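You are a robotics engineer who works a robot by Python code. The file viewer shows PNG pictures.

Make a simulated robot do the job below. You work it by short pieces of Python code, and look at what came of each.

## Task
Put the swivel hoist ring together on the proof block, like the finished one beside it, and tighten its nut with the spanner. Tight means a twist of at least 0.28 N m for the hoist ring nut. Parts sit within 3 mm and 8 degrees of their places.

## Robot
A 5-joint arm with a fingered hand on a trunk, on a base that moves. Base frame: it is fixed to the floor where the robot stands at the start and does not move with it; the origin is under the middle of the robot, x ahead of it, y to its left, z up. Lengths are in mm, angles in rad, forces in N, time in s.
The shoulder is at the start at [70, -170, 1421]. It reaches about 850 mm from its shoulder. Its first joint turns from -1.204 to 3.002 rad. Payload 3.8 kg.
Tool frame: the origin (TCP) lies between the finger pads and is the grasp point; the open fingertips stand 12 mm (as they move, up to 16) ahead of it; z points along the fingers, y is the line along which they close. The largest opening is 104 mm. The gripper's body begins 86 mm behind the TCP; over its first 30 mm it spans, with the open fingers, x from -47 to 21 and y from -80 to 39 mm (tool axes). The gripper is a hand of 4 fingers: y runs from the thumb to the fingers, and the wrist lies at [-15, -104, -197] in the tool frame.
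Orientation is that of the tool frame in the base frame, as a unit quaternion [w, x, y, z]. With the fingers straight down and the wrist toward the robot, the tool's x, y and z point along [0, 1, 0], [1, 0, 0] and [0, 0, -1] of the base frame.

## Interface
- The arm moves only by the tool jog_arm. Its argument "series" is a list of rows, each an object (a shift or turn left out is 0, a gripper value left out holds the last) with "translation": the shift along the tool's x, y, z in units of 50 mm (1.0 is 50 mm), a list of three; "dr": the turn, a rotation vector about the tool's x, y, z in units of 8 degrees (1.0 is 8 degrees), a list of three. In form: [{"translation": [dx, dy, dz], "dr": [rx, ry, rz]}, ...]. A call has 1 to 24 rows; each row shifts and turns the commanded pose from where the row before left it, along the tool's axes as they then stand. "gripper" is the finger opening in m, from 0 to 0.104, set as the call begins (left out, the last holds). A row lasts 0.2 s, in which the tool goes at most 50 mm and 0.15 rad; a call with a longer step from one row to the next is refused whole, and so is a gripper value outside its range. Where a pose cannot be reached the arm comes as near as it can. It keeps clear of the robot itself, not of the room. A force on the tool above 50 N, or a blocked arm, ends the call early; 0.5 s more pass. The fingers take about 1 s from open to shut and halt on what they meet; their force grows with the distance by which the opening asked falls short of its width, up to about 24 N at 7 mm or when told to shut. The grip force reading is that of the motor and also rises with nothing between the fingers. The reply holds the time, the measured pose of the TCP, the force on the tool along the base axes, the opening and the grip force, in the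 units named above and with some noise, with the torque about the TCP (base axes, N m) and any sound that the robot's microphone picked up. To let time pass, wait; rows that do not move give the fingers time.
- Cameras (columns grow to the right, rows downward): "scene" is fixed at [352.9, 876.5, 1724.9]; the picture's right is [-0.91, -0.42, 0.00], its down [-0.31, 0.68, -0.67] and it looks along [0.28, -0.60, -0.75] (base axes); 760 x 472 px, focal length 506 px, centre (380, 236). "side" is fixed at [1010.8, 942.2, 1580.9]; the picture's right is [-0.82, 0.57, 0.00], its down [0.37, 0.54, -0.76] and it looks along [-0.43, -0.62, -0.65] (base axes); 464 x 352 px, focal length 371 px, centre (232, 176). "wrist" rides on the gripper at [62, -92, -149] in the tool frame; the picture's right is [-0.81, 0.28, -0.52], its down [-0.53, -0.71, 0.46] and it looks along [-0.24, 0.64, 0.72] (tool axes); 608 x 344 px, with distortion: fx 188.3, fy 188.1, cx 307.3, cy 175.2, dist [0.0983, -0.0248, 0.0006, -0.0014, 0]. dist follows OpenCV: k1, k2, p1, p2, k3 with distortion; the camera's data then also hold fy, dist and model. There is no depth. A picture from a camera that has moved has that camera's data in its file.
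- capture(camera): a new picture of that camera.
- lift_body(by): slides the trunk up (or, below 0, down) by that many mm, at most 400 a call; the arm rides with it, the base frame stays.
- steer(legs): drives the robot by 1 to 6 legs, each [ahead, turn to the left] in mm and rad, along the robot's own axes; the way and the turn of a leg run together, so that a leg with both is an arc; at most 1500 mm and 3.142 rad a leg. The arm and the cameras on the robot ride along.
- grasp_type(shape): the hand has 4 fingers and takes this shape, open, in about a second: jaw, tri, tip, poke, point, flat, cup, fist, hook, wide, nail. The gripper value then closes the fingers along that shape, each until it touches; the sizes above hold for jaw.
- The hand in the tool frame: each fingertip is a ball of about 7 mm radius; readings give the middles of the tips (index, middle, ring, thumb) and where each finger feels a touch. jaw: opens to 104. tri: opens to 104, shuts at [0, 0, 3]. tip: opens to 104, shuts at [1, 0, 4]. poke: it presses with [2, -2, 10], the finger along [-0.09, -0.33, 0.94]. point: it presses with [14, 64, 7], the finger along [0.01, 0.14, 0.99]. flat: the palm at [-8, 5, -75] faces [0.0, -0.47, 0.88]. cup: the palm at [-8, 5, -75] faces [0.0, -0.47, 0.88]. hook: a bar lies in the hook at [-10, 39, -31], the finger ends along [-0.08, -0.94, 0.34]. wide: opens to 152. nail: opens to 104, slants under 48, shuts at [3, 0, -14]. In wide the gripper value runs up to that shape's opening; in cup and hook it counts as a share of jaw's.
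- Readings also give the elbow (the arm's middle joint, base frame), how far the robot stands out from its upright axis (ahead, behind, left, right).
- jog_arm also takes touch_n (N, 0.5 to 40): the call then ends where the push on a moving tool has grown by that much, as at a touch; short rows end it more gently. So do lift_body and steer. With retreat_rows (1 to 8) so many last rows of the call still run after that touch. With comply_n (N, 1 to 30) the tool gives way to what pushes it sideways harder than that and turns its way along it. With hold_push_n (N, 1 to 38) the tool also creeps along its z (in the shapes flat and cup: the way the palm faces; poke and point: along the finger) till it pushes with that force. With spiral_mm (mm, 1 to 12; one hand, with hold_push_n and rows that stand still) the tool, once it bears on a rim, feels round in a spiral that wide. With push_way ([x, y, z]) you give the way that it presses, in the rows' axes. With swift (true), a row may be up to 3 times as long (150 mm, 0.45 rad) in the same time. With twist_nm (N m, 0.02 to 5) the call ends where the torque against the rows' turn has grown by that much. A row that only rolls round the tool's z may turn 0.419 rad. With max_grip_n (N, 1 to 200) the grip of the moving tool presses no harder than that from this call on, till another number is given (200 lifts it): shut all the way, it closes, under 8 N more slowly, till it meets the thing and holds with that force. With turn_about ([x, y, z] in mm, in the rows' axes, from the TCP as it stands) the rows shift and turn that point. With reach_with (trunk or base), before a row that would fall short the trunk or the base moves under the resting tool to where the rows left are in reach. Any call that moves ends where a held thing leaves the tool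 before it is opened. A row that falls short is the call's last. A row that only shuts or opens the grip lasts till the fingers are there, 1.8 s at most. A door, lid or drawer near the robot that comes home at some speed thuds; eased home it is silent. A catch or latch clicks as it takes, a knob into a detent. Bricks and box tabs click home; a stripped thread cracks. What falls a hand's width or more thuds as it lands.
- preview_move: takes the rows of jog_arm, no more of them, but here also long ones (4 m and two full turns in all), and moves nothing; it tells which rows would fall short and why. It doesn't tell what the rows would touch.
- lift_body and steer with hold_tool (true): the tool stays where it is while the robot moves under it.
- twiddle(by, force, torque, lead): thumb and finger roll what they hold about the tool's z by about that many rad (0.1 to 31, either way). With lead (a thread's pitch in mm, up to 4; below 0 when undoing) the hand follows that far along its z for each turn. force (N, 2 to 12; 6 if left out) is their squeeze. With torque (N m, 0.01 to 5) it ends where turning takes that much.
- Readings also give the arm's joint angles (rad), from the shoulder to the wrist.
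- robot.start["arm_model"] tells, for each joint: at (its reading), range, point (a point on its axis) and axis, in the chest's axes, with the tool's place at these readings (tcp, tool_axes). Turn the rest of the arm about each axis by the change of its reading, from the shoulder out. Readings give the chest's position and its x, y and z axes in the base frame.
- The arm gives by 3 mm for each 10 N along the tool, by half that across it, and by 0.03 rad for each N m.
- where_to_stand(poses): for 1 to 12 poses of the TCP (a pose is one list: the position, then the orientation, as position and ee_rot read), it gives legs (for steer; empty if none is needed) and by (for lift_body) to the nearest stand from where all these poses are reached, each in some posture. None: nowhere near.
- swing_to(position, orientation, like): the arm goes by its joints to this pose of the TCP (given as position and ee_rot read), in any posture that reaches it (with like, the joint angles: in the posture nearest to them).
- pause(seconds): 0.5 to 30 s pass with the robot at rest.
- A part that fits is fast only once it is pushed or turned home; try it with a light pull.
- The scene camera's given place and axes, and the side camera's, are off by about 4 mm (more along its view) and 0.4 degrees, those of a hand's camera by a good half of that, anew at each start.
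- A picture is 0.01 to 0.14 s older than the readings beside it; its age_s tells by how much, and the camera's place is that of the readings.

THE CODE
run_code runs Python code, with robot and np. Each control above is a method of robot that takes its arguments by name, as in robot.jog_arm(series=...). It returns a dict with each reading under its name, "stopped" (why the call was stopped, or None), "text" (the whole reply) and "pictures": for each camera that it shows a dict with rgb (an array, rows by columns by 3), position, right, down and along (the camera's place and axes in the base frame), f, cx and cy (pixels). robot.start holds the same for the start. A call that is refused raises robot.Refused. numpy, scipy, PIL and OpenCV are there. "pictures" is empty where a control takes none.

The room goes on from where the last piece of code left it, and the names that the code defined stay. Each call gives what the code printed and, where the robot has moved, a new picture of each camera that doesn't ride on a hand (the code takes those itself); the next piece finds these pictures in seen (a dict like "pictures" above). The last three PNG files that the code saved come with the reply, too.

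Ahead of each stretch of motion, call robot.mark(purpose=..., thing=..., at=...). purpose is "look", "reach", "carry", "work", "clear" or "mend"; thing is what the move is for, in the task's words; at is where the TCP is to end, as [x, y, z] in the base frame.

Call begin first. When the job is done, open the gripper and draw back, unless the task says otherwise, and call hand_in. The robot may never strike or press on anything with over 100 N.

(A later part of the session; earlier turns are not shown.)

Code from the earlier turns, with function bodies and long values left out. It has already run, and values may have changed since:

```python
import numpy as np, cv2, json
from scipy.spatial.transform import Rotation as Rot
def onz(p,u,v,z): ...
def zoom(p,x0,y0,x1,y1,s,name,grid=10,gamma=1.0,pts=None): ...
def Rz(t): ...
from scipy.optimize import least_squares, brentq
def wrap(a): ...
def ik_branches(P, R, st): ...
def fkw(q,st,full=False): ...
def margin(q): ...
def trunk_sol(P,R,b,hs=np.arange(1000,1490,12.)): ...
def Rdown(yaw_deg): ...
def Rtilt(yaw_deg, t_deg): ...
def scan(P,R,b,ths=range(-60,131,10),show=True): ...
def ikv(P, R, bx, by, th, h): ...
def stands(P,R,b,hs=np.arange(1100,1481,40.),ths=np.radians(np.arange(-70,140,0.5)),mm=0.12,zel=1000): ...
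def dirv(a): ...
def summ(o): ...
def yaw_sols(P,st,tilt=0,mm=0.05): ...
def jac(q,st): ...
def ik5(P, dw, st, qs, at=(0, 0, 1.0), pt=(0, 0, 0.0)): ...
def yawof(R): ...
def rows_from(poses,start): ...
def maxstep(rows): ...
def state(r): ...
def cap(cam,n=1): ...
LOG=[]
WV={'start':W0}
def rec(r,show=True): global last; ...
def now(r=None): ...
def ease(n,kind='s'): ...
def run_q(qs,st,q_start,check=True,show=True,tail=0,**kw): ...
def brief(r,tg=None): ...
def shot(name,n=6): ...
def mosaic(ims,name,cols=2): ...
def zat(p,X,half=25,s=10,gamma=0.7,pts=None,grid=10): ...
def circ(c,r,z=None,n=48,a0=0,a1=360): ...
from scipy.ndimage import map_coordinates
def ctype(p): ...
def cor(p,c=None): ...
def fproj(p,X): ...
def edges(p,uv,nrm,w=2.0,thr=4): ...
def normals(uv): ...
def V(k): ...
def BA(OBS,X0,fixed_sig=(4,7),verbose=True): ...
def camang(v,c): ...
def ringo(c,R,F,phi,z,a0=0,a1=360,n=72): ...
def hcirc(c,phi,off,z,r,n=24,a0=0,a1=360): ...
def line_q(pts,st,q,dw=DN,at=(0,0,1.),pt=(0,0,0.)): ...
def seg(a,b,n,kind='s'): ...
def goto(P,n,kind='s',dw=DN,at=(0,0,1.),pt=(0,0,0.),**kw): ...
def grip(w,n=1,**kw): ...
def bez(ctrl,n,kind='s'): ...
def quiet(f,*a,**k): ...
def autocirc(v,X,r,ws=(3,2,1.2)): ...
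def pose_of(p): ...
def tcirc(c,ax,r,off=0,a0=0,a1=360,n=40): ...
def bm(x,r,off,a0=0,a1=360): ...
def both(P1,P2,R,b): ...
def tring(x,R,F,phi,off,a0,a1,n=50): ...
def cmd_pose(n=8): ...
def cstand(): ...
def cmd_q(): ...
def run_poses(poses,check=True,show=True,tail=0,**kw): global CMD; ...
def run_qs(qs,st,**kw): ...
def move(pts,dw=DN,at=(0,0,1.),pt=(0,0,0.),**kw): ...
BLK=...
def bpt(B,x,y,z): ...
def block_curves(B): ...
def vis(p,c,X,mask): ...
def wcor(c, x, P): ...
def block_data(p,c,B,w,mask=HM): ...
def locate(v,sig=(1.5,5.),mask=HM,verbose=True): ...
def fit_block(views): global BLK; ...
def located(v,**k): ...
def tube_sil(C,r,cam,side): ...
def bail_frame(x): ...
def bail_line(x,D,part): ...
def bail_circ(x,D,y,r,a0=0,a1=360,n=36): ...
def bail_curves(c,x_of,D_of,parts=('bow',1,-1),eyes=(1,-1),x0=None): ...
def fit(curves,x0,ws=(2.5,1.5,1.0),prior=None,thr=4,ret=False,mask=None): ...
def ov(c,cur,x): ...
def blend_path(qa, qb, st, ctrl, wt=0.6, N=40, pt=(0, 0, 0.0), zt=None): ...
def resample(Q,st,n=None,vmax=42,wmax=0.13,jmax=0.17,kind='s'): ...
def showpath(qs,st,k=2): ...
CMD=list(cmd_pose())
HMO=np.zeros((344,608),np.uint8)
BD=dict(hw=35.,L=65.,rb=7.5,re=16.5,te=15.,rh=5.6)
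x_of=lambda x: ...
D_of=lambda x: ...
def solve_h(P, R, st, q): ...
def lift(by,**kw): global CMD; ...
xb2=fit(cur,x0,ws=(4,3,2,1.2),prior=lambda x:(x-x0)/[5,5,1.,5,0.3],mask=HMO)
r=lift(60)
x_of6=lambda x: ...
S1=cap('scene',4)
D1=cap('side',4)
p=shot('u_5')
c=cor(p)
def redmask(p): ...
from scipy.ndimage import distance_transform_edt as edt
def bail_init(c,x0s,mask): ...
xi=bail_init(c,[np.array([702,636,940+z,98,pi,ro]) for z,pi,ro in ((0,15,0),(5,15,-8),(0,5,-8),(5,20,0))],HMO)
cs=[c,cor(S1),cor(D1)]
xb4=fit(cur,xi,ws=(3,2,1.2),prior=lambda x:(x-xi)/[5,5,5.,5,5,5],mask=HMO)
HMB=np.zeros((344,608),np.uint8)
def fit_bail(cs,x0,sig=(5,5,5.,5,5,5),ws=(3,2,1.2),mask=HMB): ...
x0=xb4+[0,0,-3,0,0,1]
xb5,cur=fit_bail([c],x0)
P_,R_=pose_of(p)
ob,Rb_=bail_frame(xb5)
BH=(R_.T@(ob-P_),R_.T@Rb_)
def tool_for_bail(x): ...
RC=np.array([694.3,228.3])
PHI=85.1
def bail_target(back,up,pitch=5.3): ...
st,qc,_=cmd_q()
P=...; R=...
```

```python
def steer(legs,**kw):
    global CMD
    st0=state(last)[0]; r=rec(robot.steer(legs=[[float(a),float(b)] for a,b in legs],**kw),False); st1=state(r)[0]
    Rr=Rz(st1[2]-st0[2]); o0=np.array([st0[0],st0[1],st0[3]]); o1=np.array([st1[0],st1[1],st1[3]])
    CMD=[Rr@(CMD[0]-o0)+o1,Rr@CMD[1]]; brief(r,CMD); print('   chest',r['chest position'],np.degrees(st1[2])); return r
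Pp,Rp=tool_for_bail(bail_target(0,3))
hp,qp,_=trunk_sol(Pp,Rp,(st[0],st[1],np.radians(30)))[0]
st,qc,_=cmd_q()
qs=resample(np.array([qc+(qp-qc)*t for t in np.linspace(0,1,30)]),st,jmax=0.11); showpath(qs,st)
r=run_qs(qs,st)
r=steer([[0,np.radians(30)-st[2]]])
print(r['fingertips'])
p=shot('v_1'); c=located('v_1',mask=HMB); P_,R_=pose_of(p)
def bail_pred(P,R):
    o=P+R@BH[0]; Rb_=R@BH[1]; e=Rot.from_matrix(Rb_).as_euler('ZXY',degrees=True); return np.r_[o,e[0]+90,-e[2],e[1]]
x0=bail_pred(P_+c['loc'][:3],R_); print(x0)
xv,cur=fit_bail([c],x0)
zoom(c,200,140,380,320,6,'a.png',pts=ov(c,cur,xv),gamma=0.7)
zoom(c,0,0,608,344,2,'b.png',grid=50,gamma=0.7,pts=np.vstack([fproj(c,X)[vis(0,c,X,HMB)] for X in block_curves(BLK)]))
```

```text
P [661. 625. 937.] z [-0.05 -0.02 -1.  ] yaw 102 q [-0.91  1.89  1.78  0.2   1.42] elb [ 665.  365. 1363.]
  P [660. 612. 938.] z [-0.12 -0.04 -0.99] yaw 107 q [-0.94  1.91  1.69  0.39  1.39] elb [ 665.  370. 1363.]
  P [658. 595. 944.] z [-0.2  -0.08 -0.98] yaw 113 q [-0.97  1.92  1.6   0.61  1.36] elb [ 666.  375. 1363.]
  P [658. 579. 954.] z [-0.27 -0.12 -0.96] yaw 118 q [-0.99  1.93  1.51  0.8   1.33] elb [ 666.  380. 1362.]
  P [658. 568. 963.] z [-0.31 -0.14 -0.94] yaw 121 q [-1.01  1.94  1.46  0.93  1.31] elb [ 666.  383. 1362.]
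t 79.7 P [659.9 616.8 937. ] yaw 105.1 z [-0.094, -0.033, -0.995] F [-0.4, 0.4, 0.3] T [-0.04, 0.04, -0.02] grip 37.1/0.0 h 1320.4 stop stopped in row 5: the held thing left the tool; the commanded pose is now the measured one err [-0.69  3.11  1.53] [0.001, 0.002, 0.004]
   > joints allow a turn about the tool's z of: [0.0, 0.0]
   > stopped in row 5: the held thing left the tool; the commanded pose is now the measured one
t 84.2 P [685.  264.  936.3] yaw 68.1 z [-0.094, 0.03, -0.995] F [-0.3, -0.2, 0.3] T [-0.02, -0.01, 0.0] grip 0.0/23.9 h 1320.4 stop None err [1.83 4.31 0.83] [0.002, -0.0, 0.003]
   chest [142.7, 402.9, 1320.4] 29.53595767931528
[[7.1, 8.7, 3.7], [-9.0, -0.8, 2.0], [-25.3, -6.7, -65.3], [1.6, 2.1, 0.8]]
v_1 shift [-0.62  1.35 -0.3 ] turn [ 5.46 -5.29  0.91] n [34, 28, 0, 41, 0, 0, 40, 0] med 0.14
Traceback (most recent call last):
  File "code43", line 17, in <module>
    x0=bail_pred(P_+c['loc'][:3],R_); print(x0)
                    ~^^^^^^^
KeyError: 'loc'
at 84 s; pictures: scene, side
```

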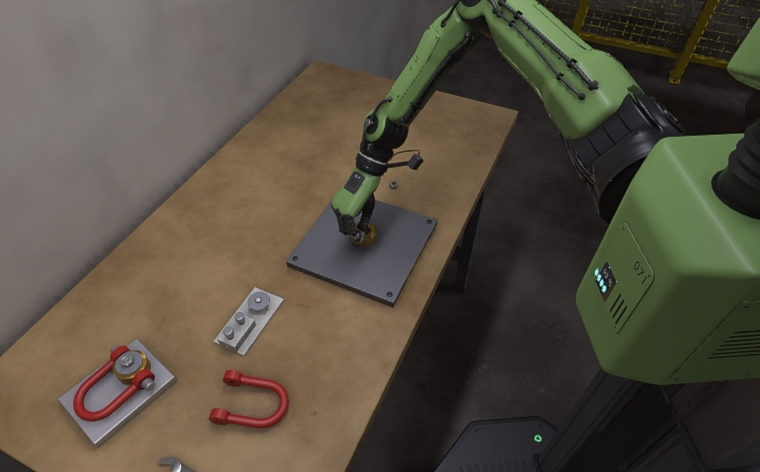

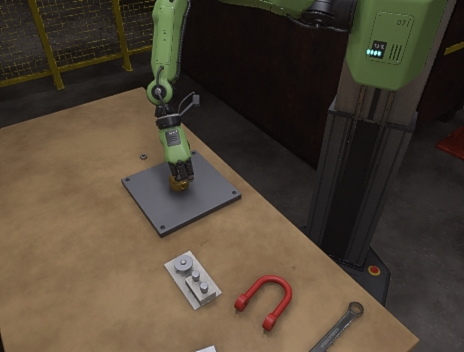

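```python
class Stop(Exception): pass
def run_poses(poses,check=True,show=True,tail=0,**kw):
    global CMD
    rows=rows_from(poses,CMD); ms=maxstep(rows); assert ms[0]<=50 and ms[1]<=0.15,ms
    rows+=[{'translation':[0,0,0]}]*tail
    if check:
        t=robot.preview_move(series=rows)['text']; assert t.startswith('every row'),t
    r=rec(robot.jog_arm(series=rows,**kw),False)
    if r['stopped'] or 'hold_push_n' in kw or 'comply_n' in kw: CMD=list(cmd_pose(4))
    else: CMD=list(poses[-1])
    if show: brief(r,CMD)
    if r['stopped'] and ('left the tool' in r['stopped'] or not ('touch_n' in kw or 'twist_nm' in kw or 'spiral_mm' in kw)): raise Stop(r['stopped'])
    return r
_lift=lift; _steer=steer
def lift(by,**kw):
    r=_lift(by,**kw)
    if r['stopped'] and ('left the tool' in r['stopped'] or 'touch_n' not in kw): raise Stop(r['stopped'])
    return r
def steer(legs,**kw):
    r=_steer(legs,**kw)
    if r['stopped']: raise Stop(r['stopped'])
    return r
def located(v,**k):
    c=locate(v,**k); c['loc']=V(v)['loc']; return c
print(LOG[-2]['text'])
S2=cap('scene',8); D2=cap('side',8); cs=[cor(S2),cor(D2)]
e1=onz(cs[0],231,378,878); e2=onz(cs[0],218,416,878); m=(e1+e2)/2
x0=np.array([m[0],m[1],877.7,np.degrees(np.arctan2(*(e2-e1)[[1,0]])),5.3,0]); print(x0)
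xb6,cur=fit_bail(cs,x0,sig=(5,5,2,5,0.5,0.5),ws=(4,3,2,1.2))
mosaic([zat(k,xb6[:3]-[40,0,0],half=50,s=6,pts=ov(k,cur,xb6)) for k in cs],'b.png')
g=xb6[:3]-40*dirv(xb6[3]-90); g[2]=872
st=now()[0]
for th in (56,60,64,68,72,76): print(th,g,trunk_sol(g,Rdown(xb6[3]),(st[0],st[1],np.radians(th))))
```

```text
clock: 79.7
position: [659.9, 616.8, 937.0]
ee_rot: [-0.049, -0.131, 0.99, -0.01]
force: [-0.4, 0.4, 0.3]
ft_torque: [-0.04, 0.04, -0.02]
grip_width: 37.1
gripper_force: 0.0
shape: tri
fingertips: [[9.5, 44.6, 3.1], [-9.1, 21.9, 3.2], [-25.5, -6.2, -55.7], [-0.1, -17.9, 2.7]]
joint angles: [-0.927, 1.897, 0.0, 1.717, 0.0, 0.33, 1.407]
elbow: [662.3, 368.1, 1363.7]
joints allow a turn about the tool's z of: [0.0, 0.0]
trunk travel left (down, up): [-773.0, 167.0]
robot x, y, heading: [141.6, 406.0, 1.162]
stands out: [462.0, 272.0, 309.0, 562.0]
chest position: [142.6, 403.2, 1320.4]
chest axes: [[0.3989, 0.917, 0.0002], [-0.917, 0.3989, -0.0001], [-0.0002, -0.0001, 1.0]]
stopped in row 5: the held thing left the tool; the commanded pose is now the measured one
[753.31 654.39 877.7  108.18   5.3    0.  ]
fit [749.51 653.33 877.59 107.72   5.21  -0.08] n 515 med 0.16
56 [711.41 641.16 872.  ] [(np.float64(1068.0850869632986), array([-0.63,  2.3 ,  1.64,  0.61,  1.64]), np.float64(0.32449469308800377))]
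60 [711.41 641.16 872.  ] [(np.float64(1148.6626950919929), array([-0.77,  2.16,  1.64,  0.49,  1.51]), np.float64(0.5273202586592447))]
64 [711.41 641.16 872.  ] [(np.float64(1198.882971489428), array([-0.84,  2.03,  1.62,  0.44,  1.43]), np.float64(0.6276287240590884))]
68 [711.41 641.16 872.  ] [(np.float64(1237.0423310631857), array([-0.9 ,  1.91,  1.58,  0.41,  1.36]), np.float64(0.6926412572611346))]
72 [711.41 641.16 872.  ] [(np.float64(1268.3510580303014), array([-0.93,  1.8 ,  1.53,  0.41,  1.3 ]), np.float64(0.7432497228006459))]
76 [711.41 641.16 872.  ] [(np.float64(1295.1776420607798), array([-0.96,  1.69,  1.48,  0.41,  1.24]), np.float64(0.7746124343259737))]
at 84 s; pictures: b.png
```

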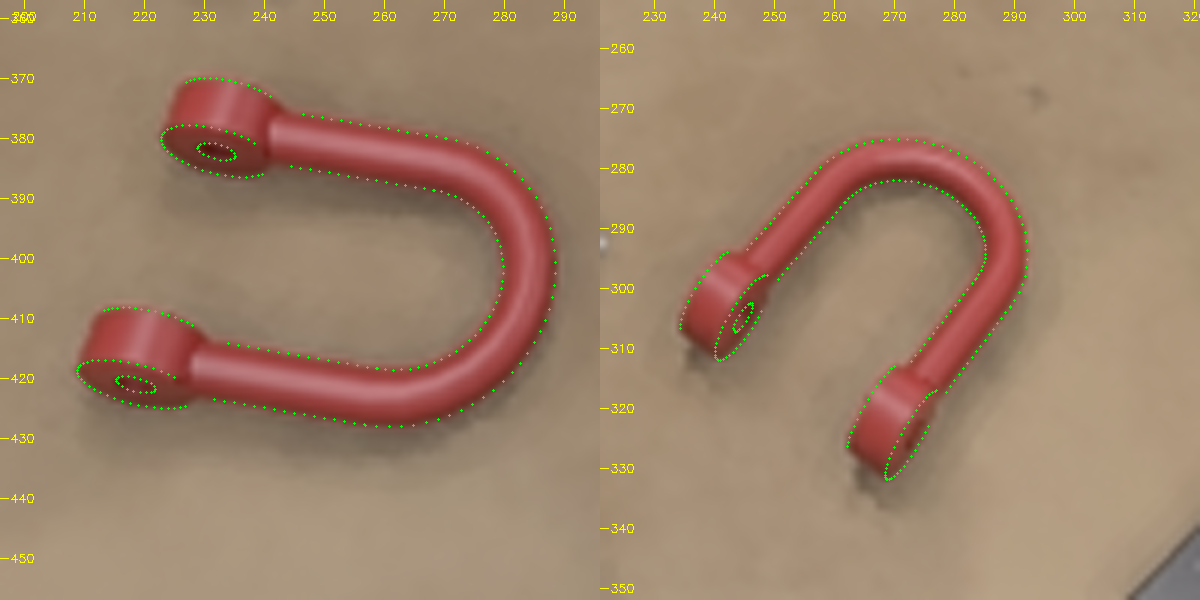

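```python
robot.mark(purpose='mend',thing='bail',at=[712,640,872])
r=steer([[0,np.radians(71)-now()[0][2]]])
r=rec(robot.grasp_type(shape='jaw'),False); brief(r); print(r['fingertips'])
p=shot('u_6'); c=cor(p)
x0=xb6+[1,-2,0,0,0,0]
xb7,cur=fit_bail([c],x0,sig=(5,5,0.3,5,0.1,0.1),ws=(4,3,2,1.2),mask=HMO)
zoom(c,200,120,380,300,6,'a.png',pts=ov(c,cur,xb7),gamma=0.7)
```

```text
t 86.6 P [645.4 648.4 936.5] yaw 108.7 z [-0.093, -0.04, -0.995] F [0.2, 0.9, 0.1] T [0.0, 0.0, 0.0] grip 0.0/23.8 h 1320.0 stop None err [-1.58  2.68  1.43] [-0.0, 0.003, 0.005]
   chest [142.9, 403.8, 1320.0] 70.01395648812328
t 87.5 P [645.4 648.4 936.7] yaw 108.7 z [-0.093, -0.04, -0.995] F [-0.3, 0.3, -0.5] T [-0.03, 0.0, 0.04] grip 97.0/0.2 h 1320.0 stop None
[[6.9, 55.6, 3.5], [-10.0, 53.1, 5.8], [-27.8, 51.8, 2.5], [0.2, -53.1, 3.5]]
fit [748.44 651.05 879.97 107.33   5.22  -0.09] n 165 med 0.28
at 88 s; pictures: scene, side, a.png
```

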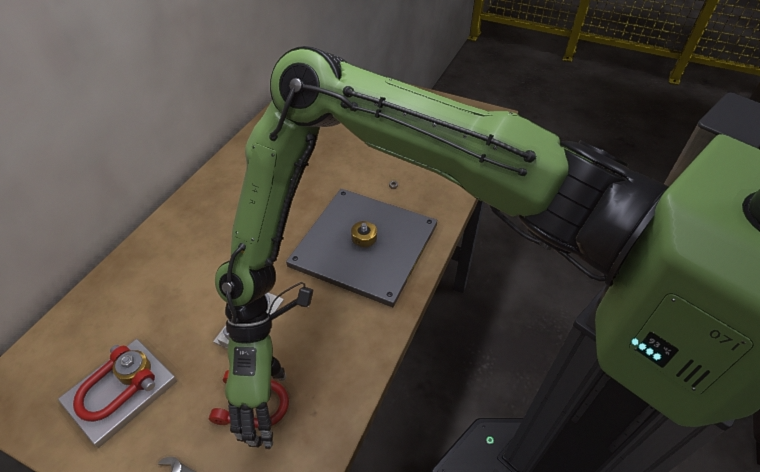

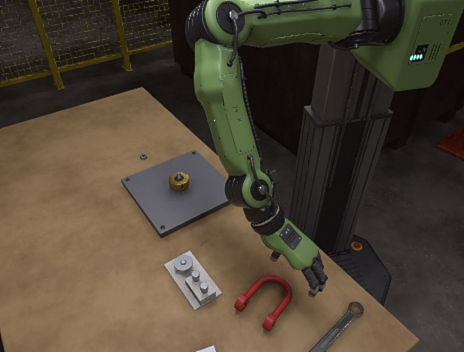

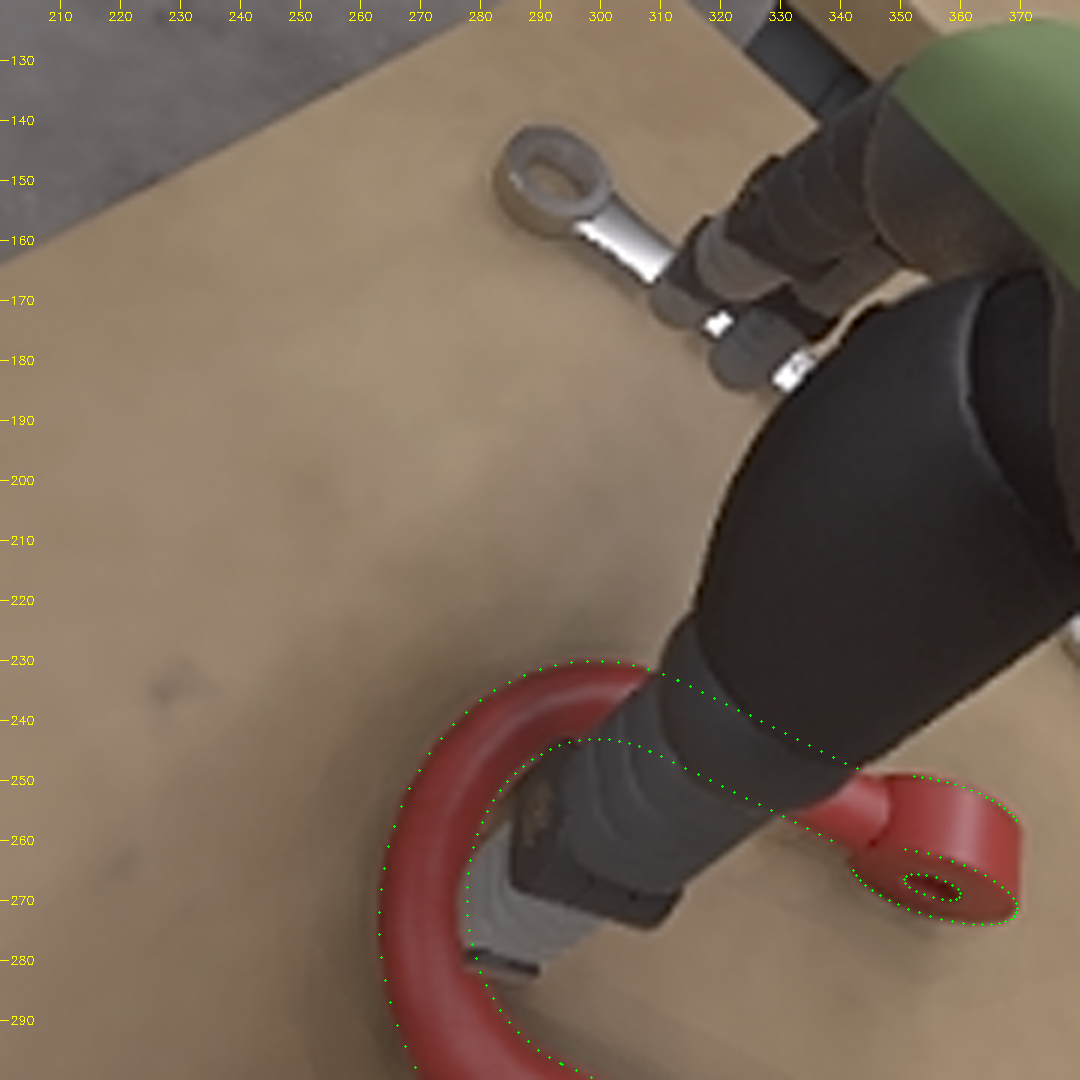

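```python
BY=107.5
BAILG=np.array([749.3,651.2,0])-41*dirv(BY-90); BAILG[2]=872
CMD=list(cmd_pose(4))
st,qc,res=cmd_q(); print(res)
qg,hg=solve_h(BAILG,Rdown(BY),st,qc); print(qg,hg-st[3])
r=run_qs([qc+(qg-qc)*t for t in ease(5)],st,gripper=0.104); print(r['fingertips'])
p=shot('u_7'); c=cor(p); P_,R_=pose_of(p)
xb8,cur=fit_bail([c],xb7,sig=(5,5,0.3,5,0.1,0.1),ws=(4,3,2,1.2),mask=HMO)
print('bail in hand',R_.T@(xb8[:3]-P_),xb8[3]-yawof(R_))
zoom(c,200,120,380,300,6,'a.png',pts=ov(c,cur,xb8),gamma=0.7)
```

```text
[-0.04 -0.16  0.17 -0.01 -0.07 -0.03]
[-0.92  1.85  1.56  0.4   1.32] -64.97569909773961
t 89.0 P [711.  636.3 934.8] yaw 107.7 z [0.001, 0.004, -1.0] F [-0.4, 0.0, -1.0] T [0.05, 0.0, 0.01] grip 96.9/0.1 h 1320.1 stop None err [ 0.8  -2.57 -2.18] [0.004, -0.001, 0.004]
   > joints allow a turn about the tool's z of: [0.0, 0.0]
[[5.5, 58.1, 3.0], [-11.4, 57.8, 4.2], [-28.1, 59.4, 1.2], [-0.2, -59.2, 1.2]]
fit [749.92 649.73 880.01 107.14   5.21  -0.1 ] n 160 med 0.21
bail in hand [-41.02   0.75  54.9 ] -0.5836711043646119
at 94 s; pictures: scene, side, a.png
```

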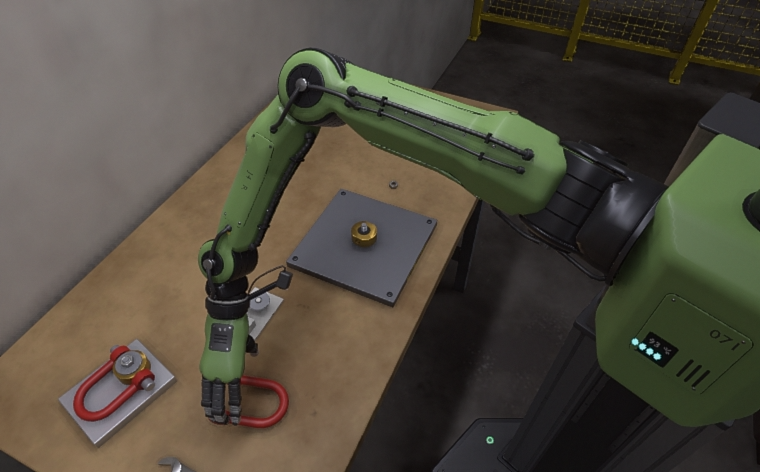

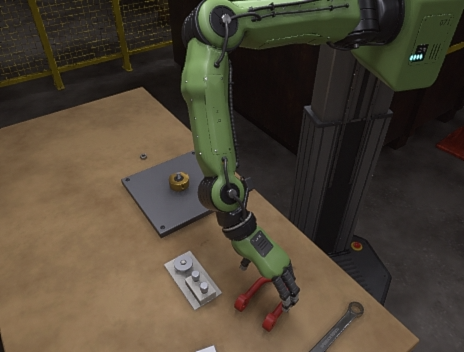

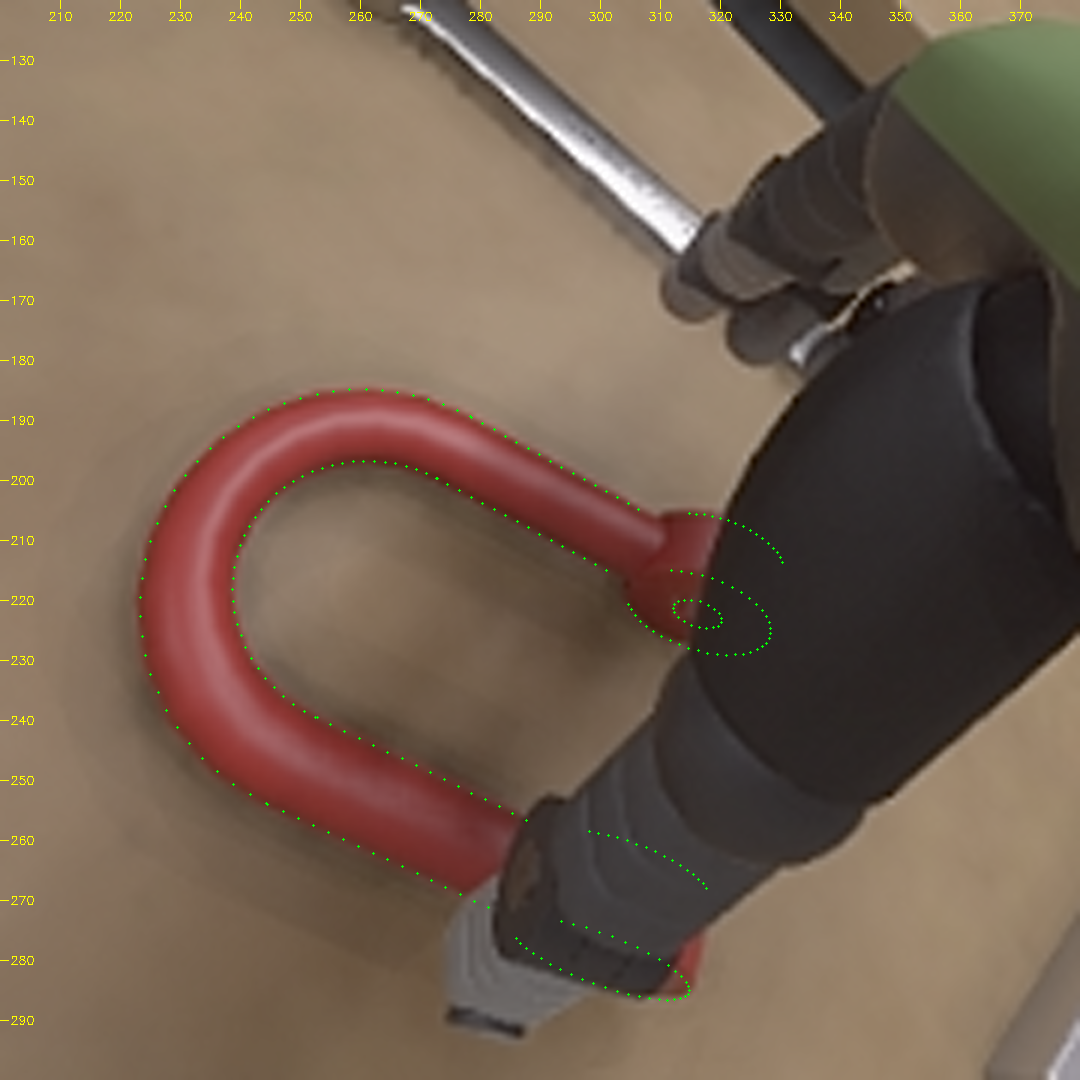

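```python
r=lift(-67,touch_n=3); print(r['text'])
p=shot('u_8'); c=cor(p); P_,R_=pose_of(p)
zoom(c,200,120,380,300,6,'a.png',gamma=0.7)
```

```text
t 100.6 P [710.8 636.3 870.6] yaw 107.7 z [-0.001, 0.006, -1.0] F [0.3, 1.1, 0.7] T [0.08, -0.05, -0.02] grip 96.9/0.1 h 1254.9 stop the force on the tool changed by as much as was asked; the commanded pose is now the measured one err [0. 0. 0.] [0.0, 0.0, 0.0]
   > touch: [-, [-8.4, 61.9, 12.0], -, -]
   > stopped: the force on the tool changed by as much as was asked; the commanded pose is now the measured one
clock: 100.6
position: [710.8, 636.3, 870.6]
ee_rot: [0.0, -0.154, 0.988, 0.003]
force: [0.3, 1.1, 0.7]
ft_torque: [0.08, -0.05, -0.02]
grip_width: 96.9
gripper_force: 0.1
shape: jaw
fingertips: [[5.5, 58.1, 3.0], [-11.4, 57.8, 4.2], [-28.1, 59.4, 1.2], [-0.2, -59.2, 1.2]]
touch: [-, [-8.4, 61.9, 12.0], -, -]
joint angles: [-0.918, 1.84, 0.0, 1.553, 0.0, 0.414, 1.309]
elbow: [661.9, 382.6, 1284.6]
trunk travel left (down, up): [-708.0, 232.0]
robot x, y, heading: [143.1, 399.4, 1.225]
stands out: [490.0, 272.0, 309.0, 586.0]
chest position: [143.6, 402.7, 1254.9]
chest axes: [[0.3424, 0.9395, 0.0001], [-0.9395, 0.3424, 0.0002], [0.0001, -0.0001, 1.0]]
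stopped: the force on the tool changed by as much as was asked; the commanded pose is now the measured one
at 106 s; pictures: scene, side, a.png
```

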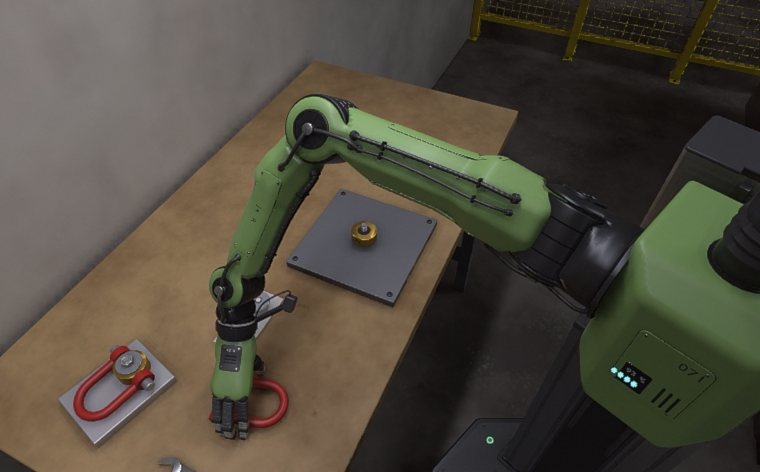

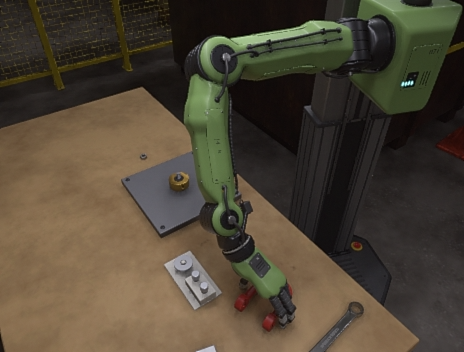

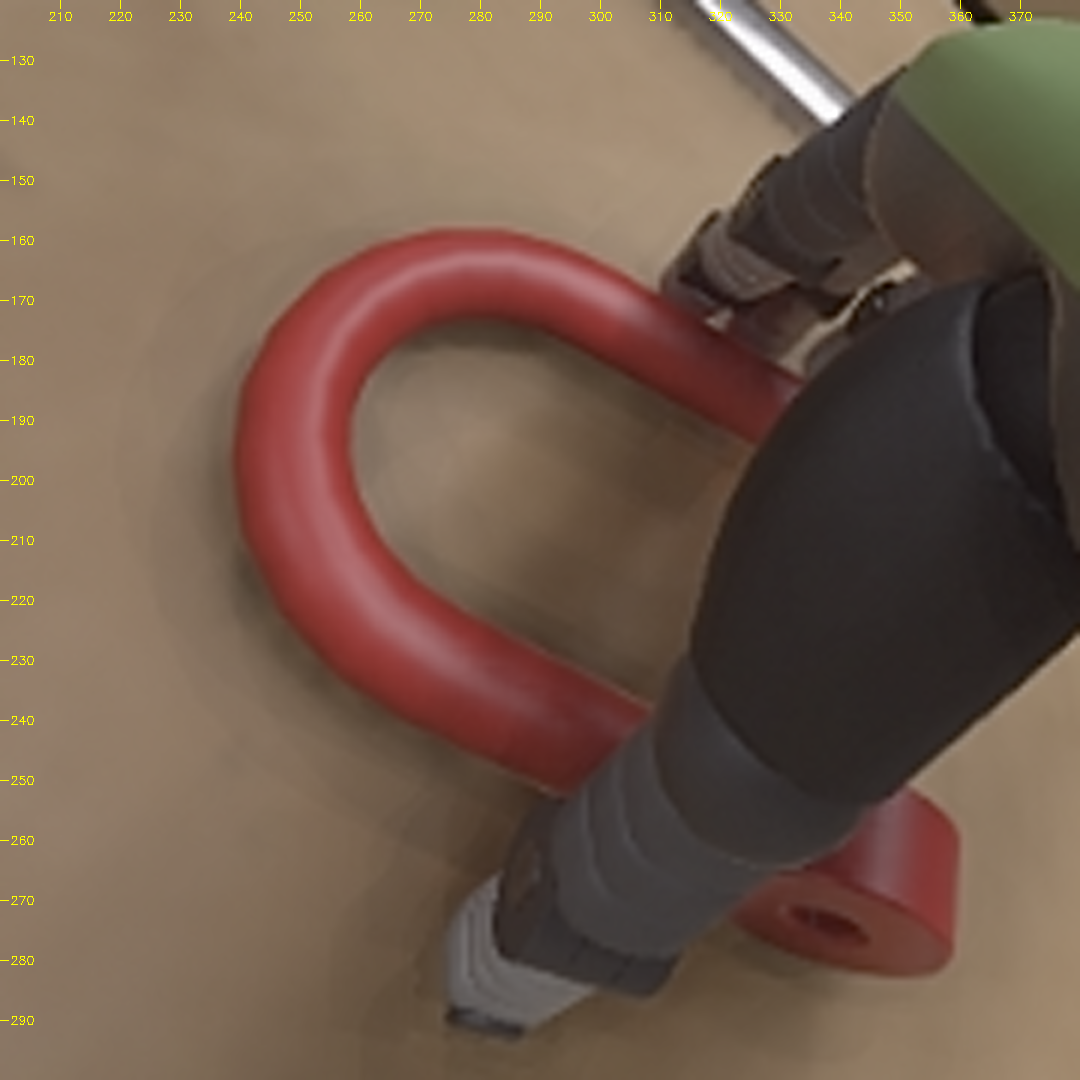

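```python
r=rec(robot.jog_arm(series=[{'translation':[0,0,-0.5/50]}]+[{'translation':[0,0,0]}]*7,gripper=0.0),False); brief(r); print(r['fingertips'])
p=shot('u_9'); c=cor(p); P_,R_=pose_of(p)
xb9,cur=fit_bail([c],xb8,sig=(5,5,2,5,3,3),ws=(4,3,2,1.2))
print('bail in hand',R_.T@(xb9[:3]-P_),xb9[3]-yawof(R_))
zoom(c,200,120,380,300,6,'a.png',pts=ov(c,cur,xb9),gamma=0.7)
```

```text
t 109.8 P [710.7 636.3 870.7] yaw 107.8 z [-0.001, 0.008, -1.0] F [-0.2, -0.2, 0.9] T [0.17, -0.03, 0.05] grip 70.9/24.4 h 1254.9 stop None
   > mean force: [0.02, 0.47, 1.17]
   > touch: [[5.8, 46.3, -1.2], [-9.2, 46.4, 4.6], [-27.4, 45.6, -0.5], [1.0, -39.9, -1.8]]
   > joints allow a turn about the tool's z of: [0.0, 0.0]
[[6.2, 49.6, 4.3], [-11.7, 48.6, 3.8], [-27.6, 51.1, 0.8], [1.3, -44.4, 3.6]]
fit [749.21 651.44 879.56 106.92   4.81  -0.73] n 169 med 0.31
bail in hand [-41.3    2.69  -8.79] -0.9124578585506242
at 110 s; pictures: scene, side, a.png
```

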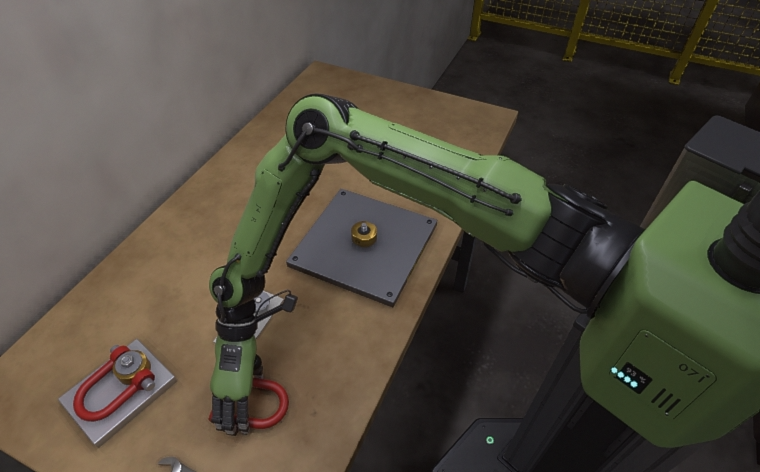

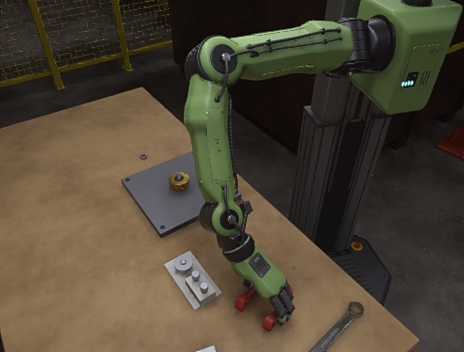

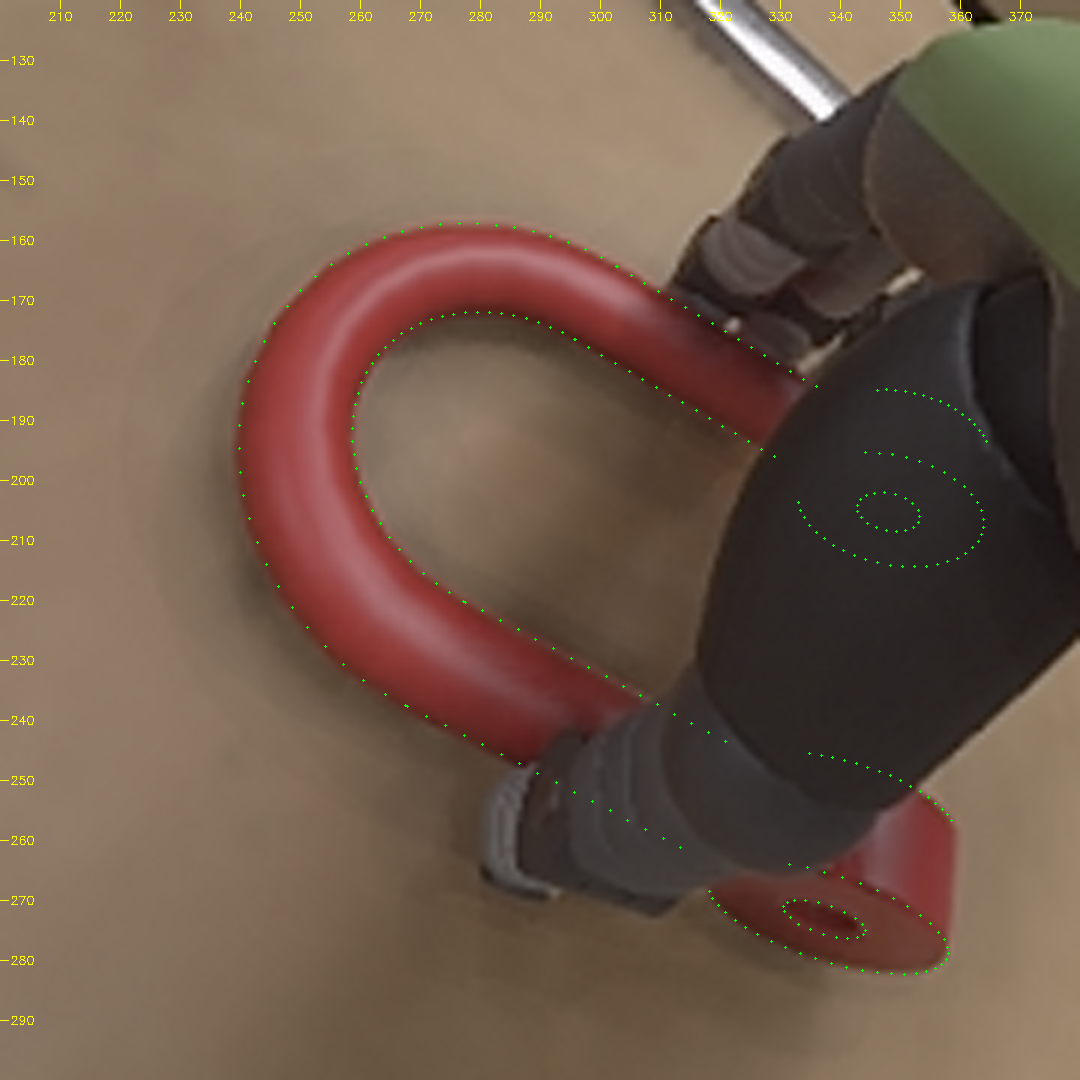

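```python
robot.mark(purpose='carry',thing='bail',at=[653,232,891])
r=lift(80); print(r['fingertips'])
p=shot('u_10'); c=cor(p); P_,R_=pose_of(p)
xb10,cur=fit_bail([c],xb9+[0,0,79,0,0,0],sig=(5,5,2,5,3,3),ws=(4,3,2,1.2))
print('bail in hand',R_.T@(xb10[:3]-P_),xb10[3]-yawof(R_))
zoom(c,200,120,380,300,6,'a.png',pts=ov(c,cur,xb10),gamma=0.7)
ob,Rb_=bail_frame(xb10); BH=(R_.T@(ob-P_),R_.T@Rb_)
st=now()[0]
for th in (20,22,24,26,28,30):
    P,R=tool_for_bail(bail_target(0,2)); print(th,P,[(round(h,1),q) for h,q,_ in trunk_sol(P,R,(st[0],st[1],np.radians(th)))])
```

```text
t 111.3 P [710.9 634.6 950.2] yaw 107.7 z [-0.0, 0.002, -1.0] F [1.2, 0.0, -6.0] T [-0.02, -0.03, -0.01] grip 70.8/23.9 h 1338.1 stop None err [ 0.1 -1.7 -0.4] [-0.004, -0.001, 0.0]
   > touch: [[6.2, 46.3, -0.1], [-11.4, 45.6, 1.1], [-28.3, 46.0, -0.2], [1.1, -40.4, -1.2]]
[[6.2, 49.6, 4.3], [-11.7, 48.6, 3.8], [-28.7, 51.1, 0.0], [1.3, -44.4, 3.6]]
fit [750.1  649.18 958.42 107.18   5.04  -1.23] n 168 med 0.22
bail in hand [-41.78   1.97  -8.2 ] -0.5344141413529115
20 [652.55 229.7  889.94] [(np.float64(1227.2), array([-0.87,  2.07,  1.77,  0.49,  1.14]))]
22 [652.55 229.7  889.94] [(np.float64(1247.6), array([-0.91,  2.02,  1.75,  0.48,  1.11]))]
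24 [652.55 229.7  889.94] [(np.float64(1265.5), array([-0.94,  1.96,  1.73,  0.47,  1.07]))]
26 [652.55 229.7  889.94] [(np.float64(1281.5), array([-0.97,  1.91,  1.71,  0.46,  1.04]))]
28 [652.55 229.7  889.94] [(np.float64(1296.0), array([-0.99,  1.85,  1.69,  0.46,  1.01]))]
30 [652.55 229.7  889.94] [(np.float64(1309.2), array([-1.01,  1.8 ,  1.66,  0.46,  0.98]))]
at 111 s; pictures: scene, side, a.png
```

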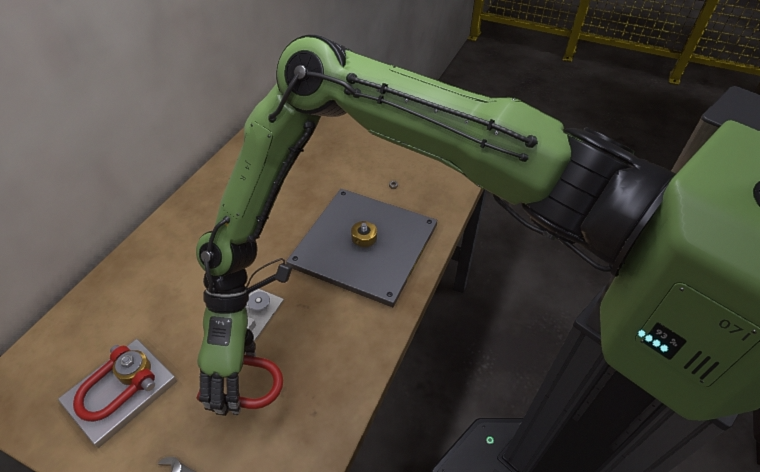

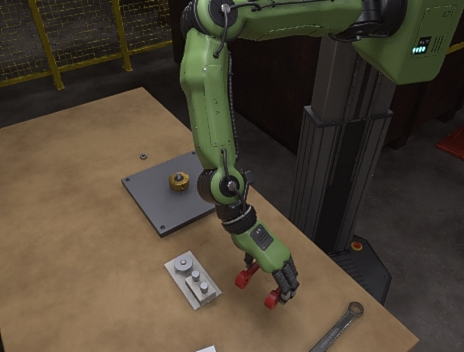

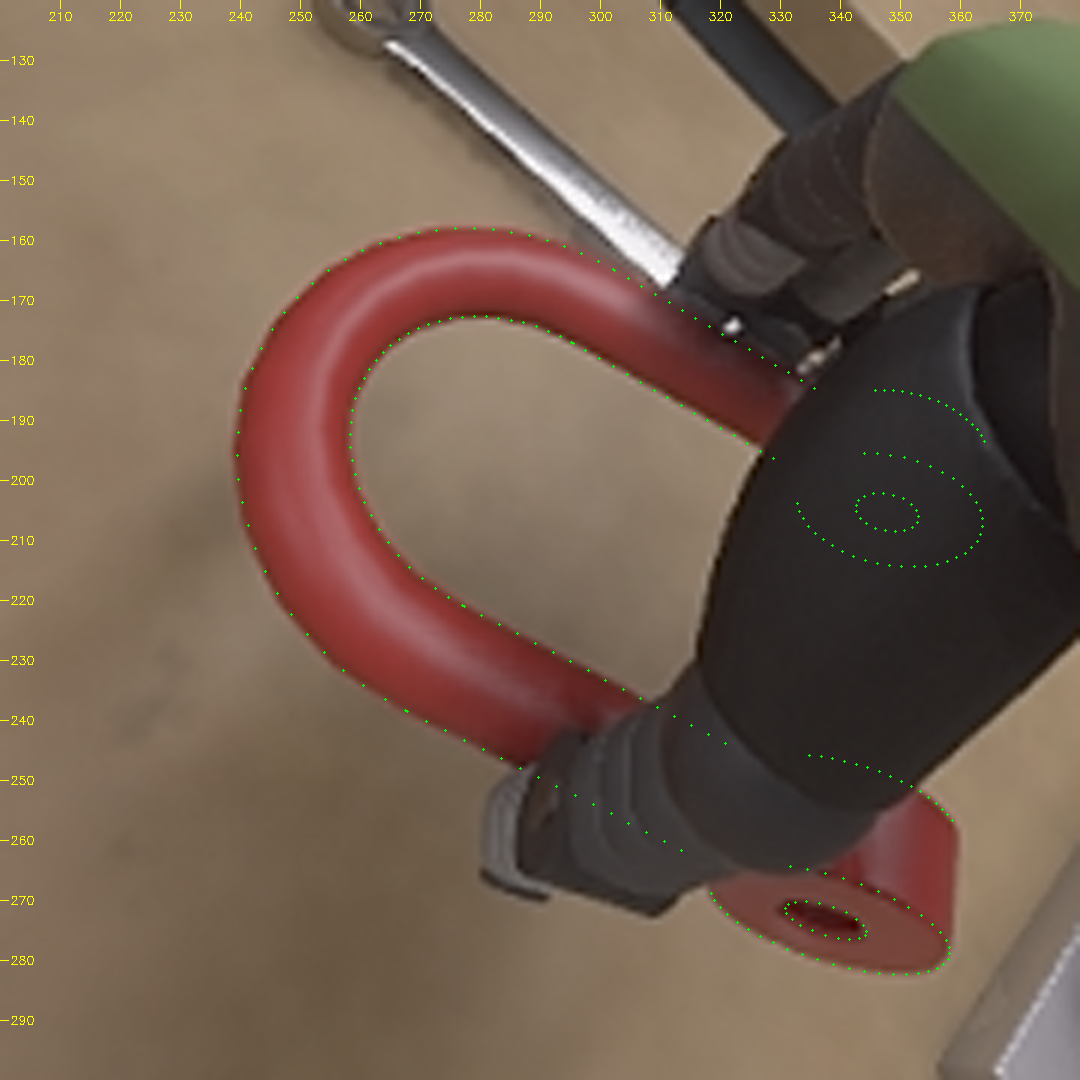

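```python
CMD=list(cmd_pose(4)); st,qc,res=cmd_q(); print(CMD[0],res)
Pp,Rp=tool_for_bail(bail_target(0,2))
hp,qp,_=trunk_sol(Pp,Rp,(st[0],st[1],np.radians(25)))[0]
qs=[qc+(qp-qc)*t for t in ease(8)]; showpath(qs,st)
r=run_qs(qs,st); print(r['fingertips'])
r=steer([[0,(np.radians(25)-st[2])*1.013]])
print(r['fingertips'])
p=shot('v_2'); c=located('v_2',mask=HMB); P_,R_=pose_of(p)
def bail_pred(P,R):
    o=P+R@BH[0]; Rb_=R@BH[1]; e=Rot.from_matrix(Rb_).as_euler('ZXY',degrees=True); return np.r_[o,e[0]+90,-e[2],e[1]]
x0=bail_pred(P_+c['loc'][:3],R_); print(x0)
xv,cur=fit_bail([c],x0,sig=(3,3,1,3,2,2))
zoom(c,200,140,380,320,6,'a.png',pts=np.vstack([ov(c,cur,xv),fproj(c,ringo(RC,28,25.5,PHI,908.4))]),gamma=0.7)
zoom(c,0,0,608,344,2,'b.png',grid=50,gamma=0.7,pts=np.vstack([fproj(c,X)[vis(0,c,X,HMB)] for X in block_curves(BLK)]))
```

```text
[710.99 636.54 951.42] [-0.13 -0.25  0.3  -0.03 -0.14 -0.07]
  P [694. 638. 952.] z [ 0.  0. -1.] yaw 112 q [-0.93  1.86  1.59  0.42  1.26] elb [ 665.  389. 1371.]
  P [669. 640. 952.] z [-0.    0.01 -1.  ] yaw 119 q [-0.94  1.89  1.64  0.44  1.18] elb [ 665.  397. 1375.]
  P [643. 641. 952.] z [-0.01  0.01 -1.  ] yaw 126 q [-0.95  1.91  1.69  0.45  1.11] elb [ 665.  405. 1380.]
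  P [626. 640. 953.] z [-0.01  0.02 -1.  ] yaw 131 q [-0.95  1.93  1.72  0.46  1.06] elb [ 664.  411. 1382.]
t 113.7 P [627.2 640.3 952.6] yaw 130.4 z [-0.01, 0.022, -1.0] F [-0.1, 0.4, -5.1] T [-0.01, -0.05, -0.02] grip 72.6/23.6 h 1338.1 stop None err [ 0.74  0.1  -0.18] [0.001, -0.001, -0.004]
   > touch: [[5.9, 46.4, -0.2], [-9.6, 45.2, 1.2], [-28.4, 46.0, 0.2], [-0.3, -39.4, -1.4]]
   > joints allow a turn about the tool's z of: [0.0, 0.0]
[[6.2, 49.6, 4.3], [-11.7, 48.6, 3.8], [-28.7, 51.1, 0.0], [0.4, -44.1, 3.3]]
t 116.3 P [651.7 227.9 952.7] yaw 85.2 z [0.007, 0.024, -1.0] F [-0.4, 0.5, -4.9] T [-0.03, -0.03, 0.0] grip 70.3/24.0 h 1338.1 stop None err [-0.14  0.67 -0.08] [0.001, -0.0, -0.003]
   > touch: [[5.9, 46.5, 0.4], [-11.3, 44.1, 0.4], [-28.5, 46.6, 0.0], [0.8, -40.4, -1.2]]
   chest [144.4, 403.2, 1338.1] 24.714714668910972
[[6.2, 49.6, 4.3], [-11.7, 48.6, 3.8], [-28.7, 51.1, 0.0], [0.8, -43.8, 2.9]]
v_2 shift [-2.21 -0.31  0.05] turn [ 5.66  3.77 -0.36] n [21, 33, 0, 58, 0, 0, 40, 13] med 0.18
[691.23 225.85 961.21  84.65   5.29   0.05]
fit [691.81 225.05 960.33  84.69   5.43   0.53] n 179 med 0.2
at 116 s; pictures: scene, side, a.png, b.png
```

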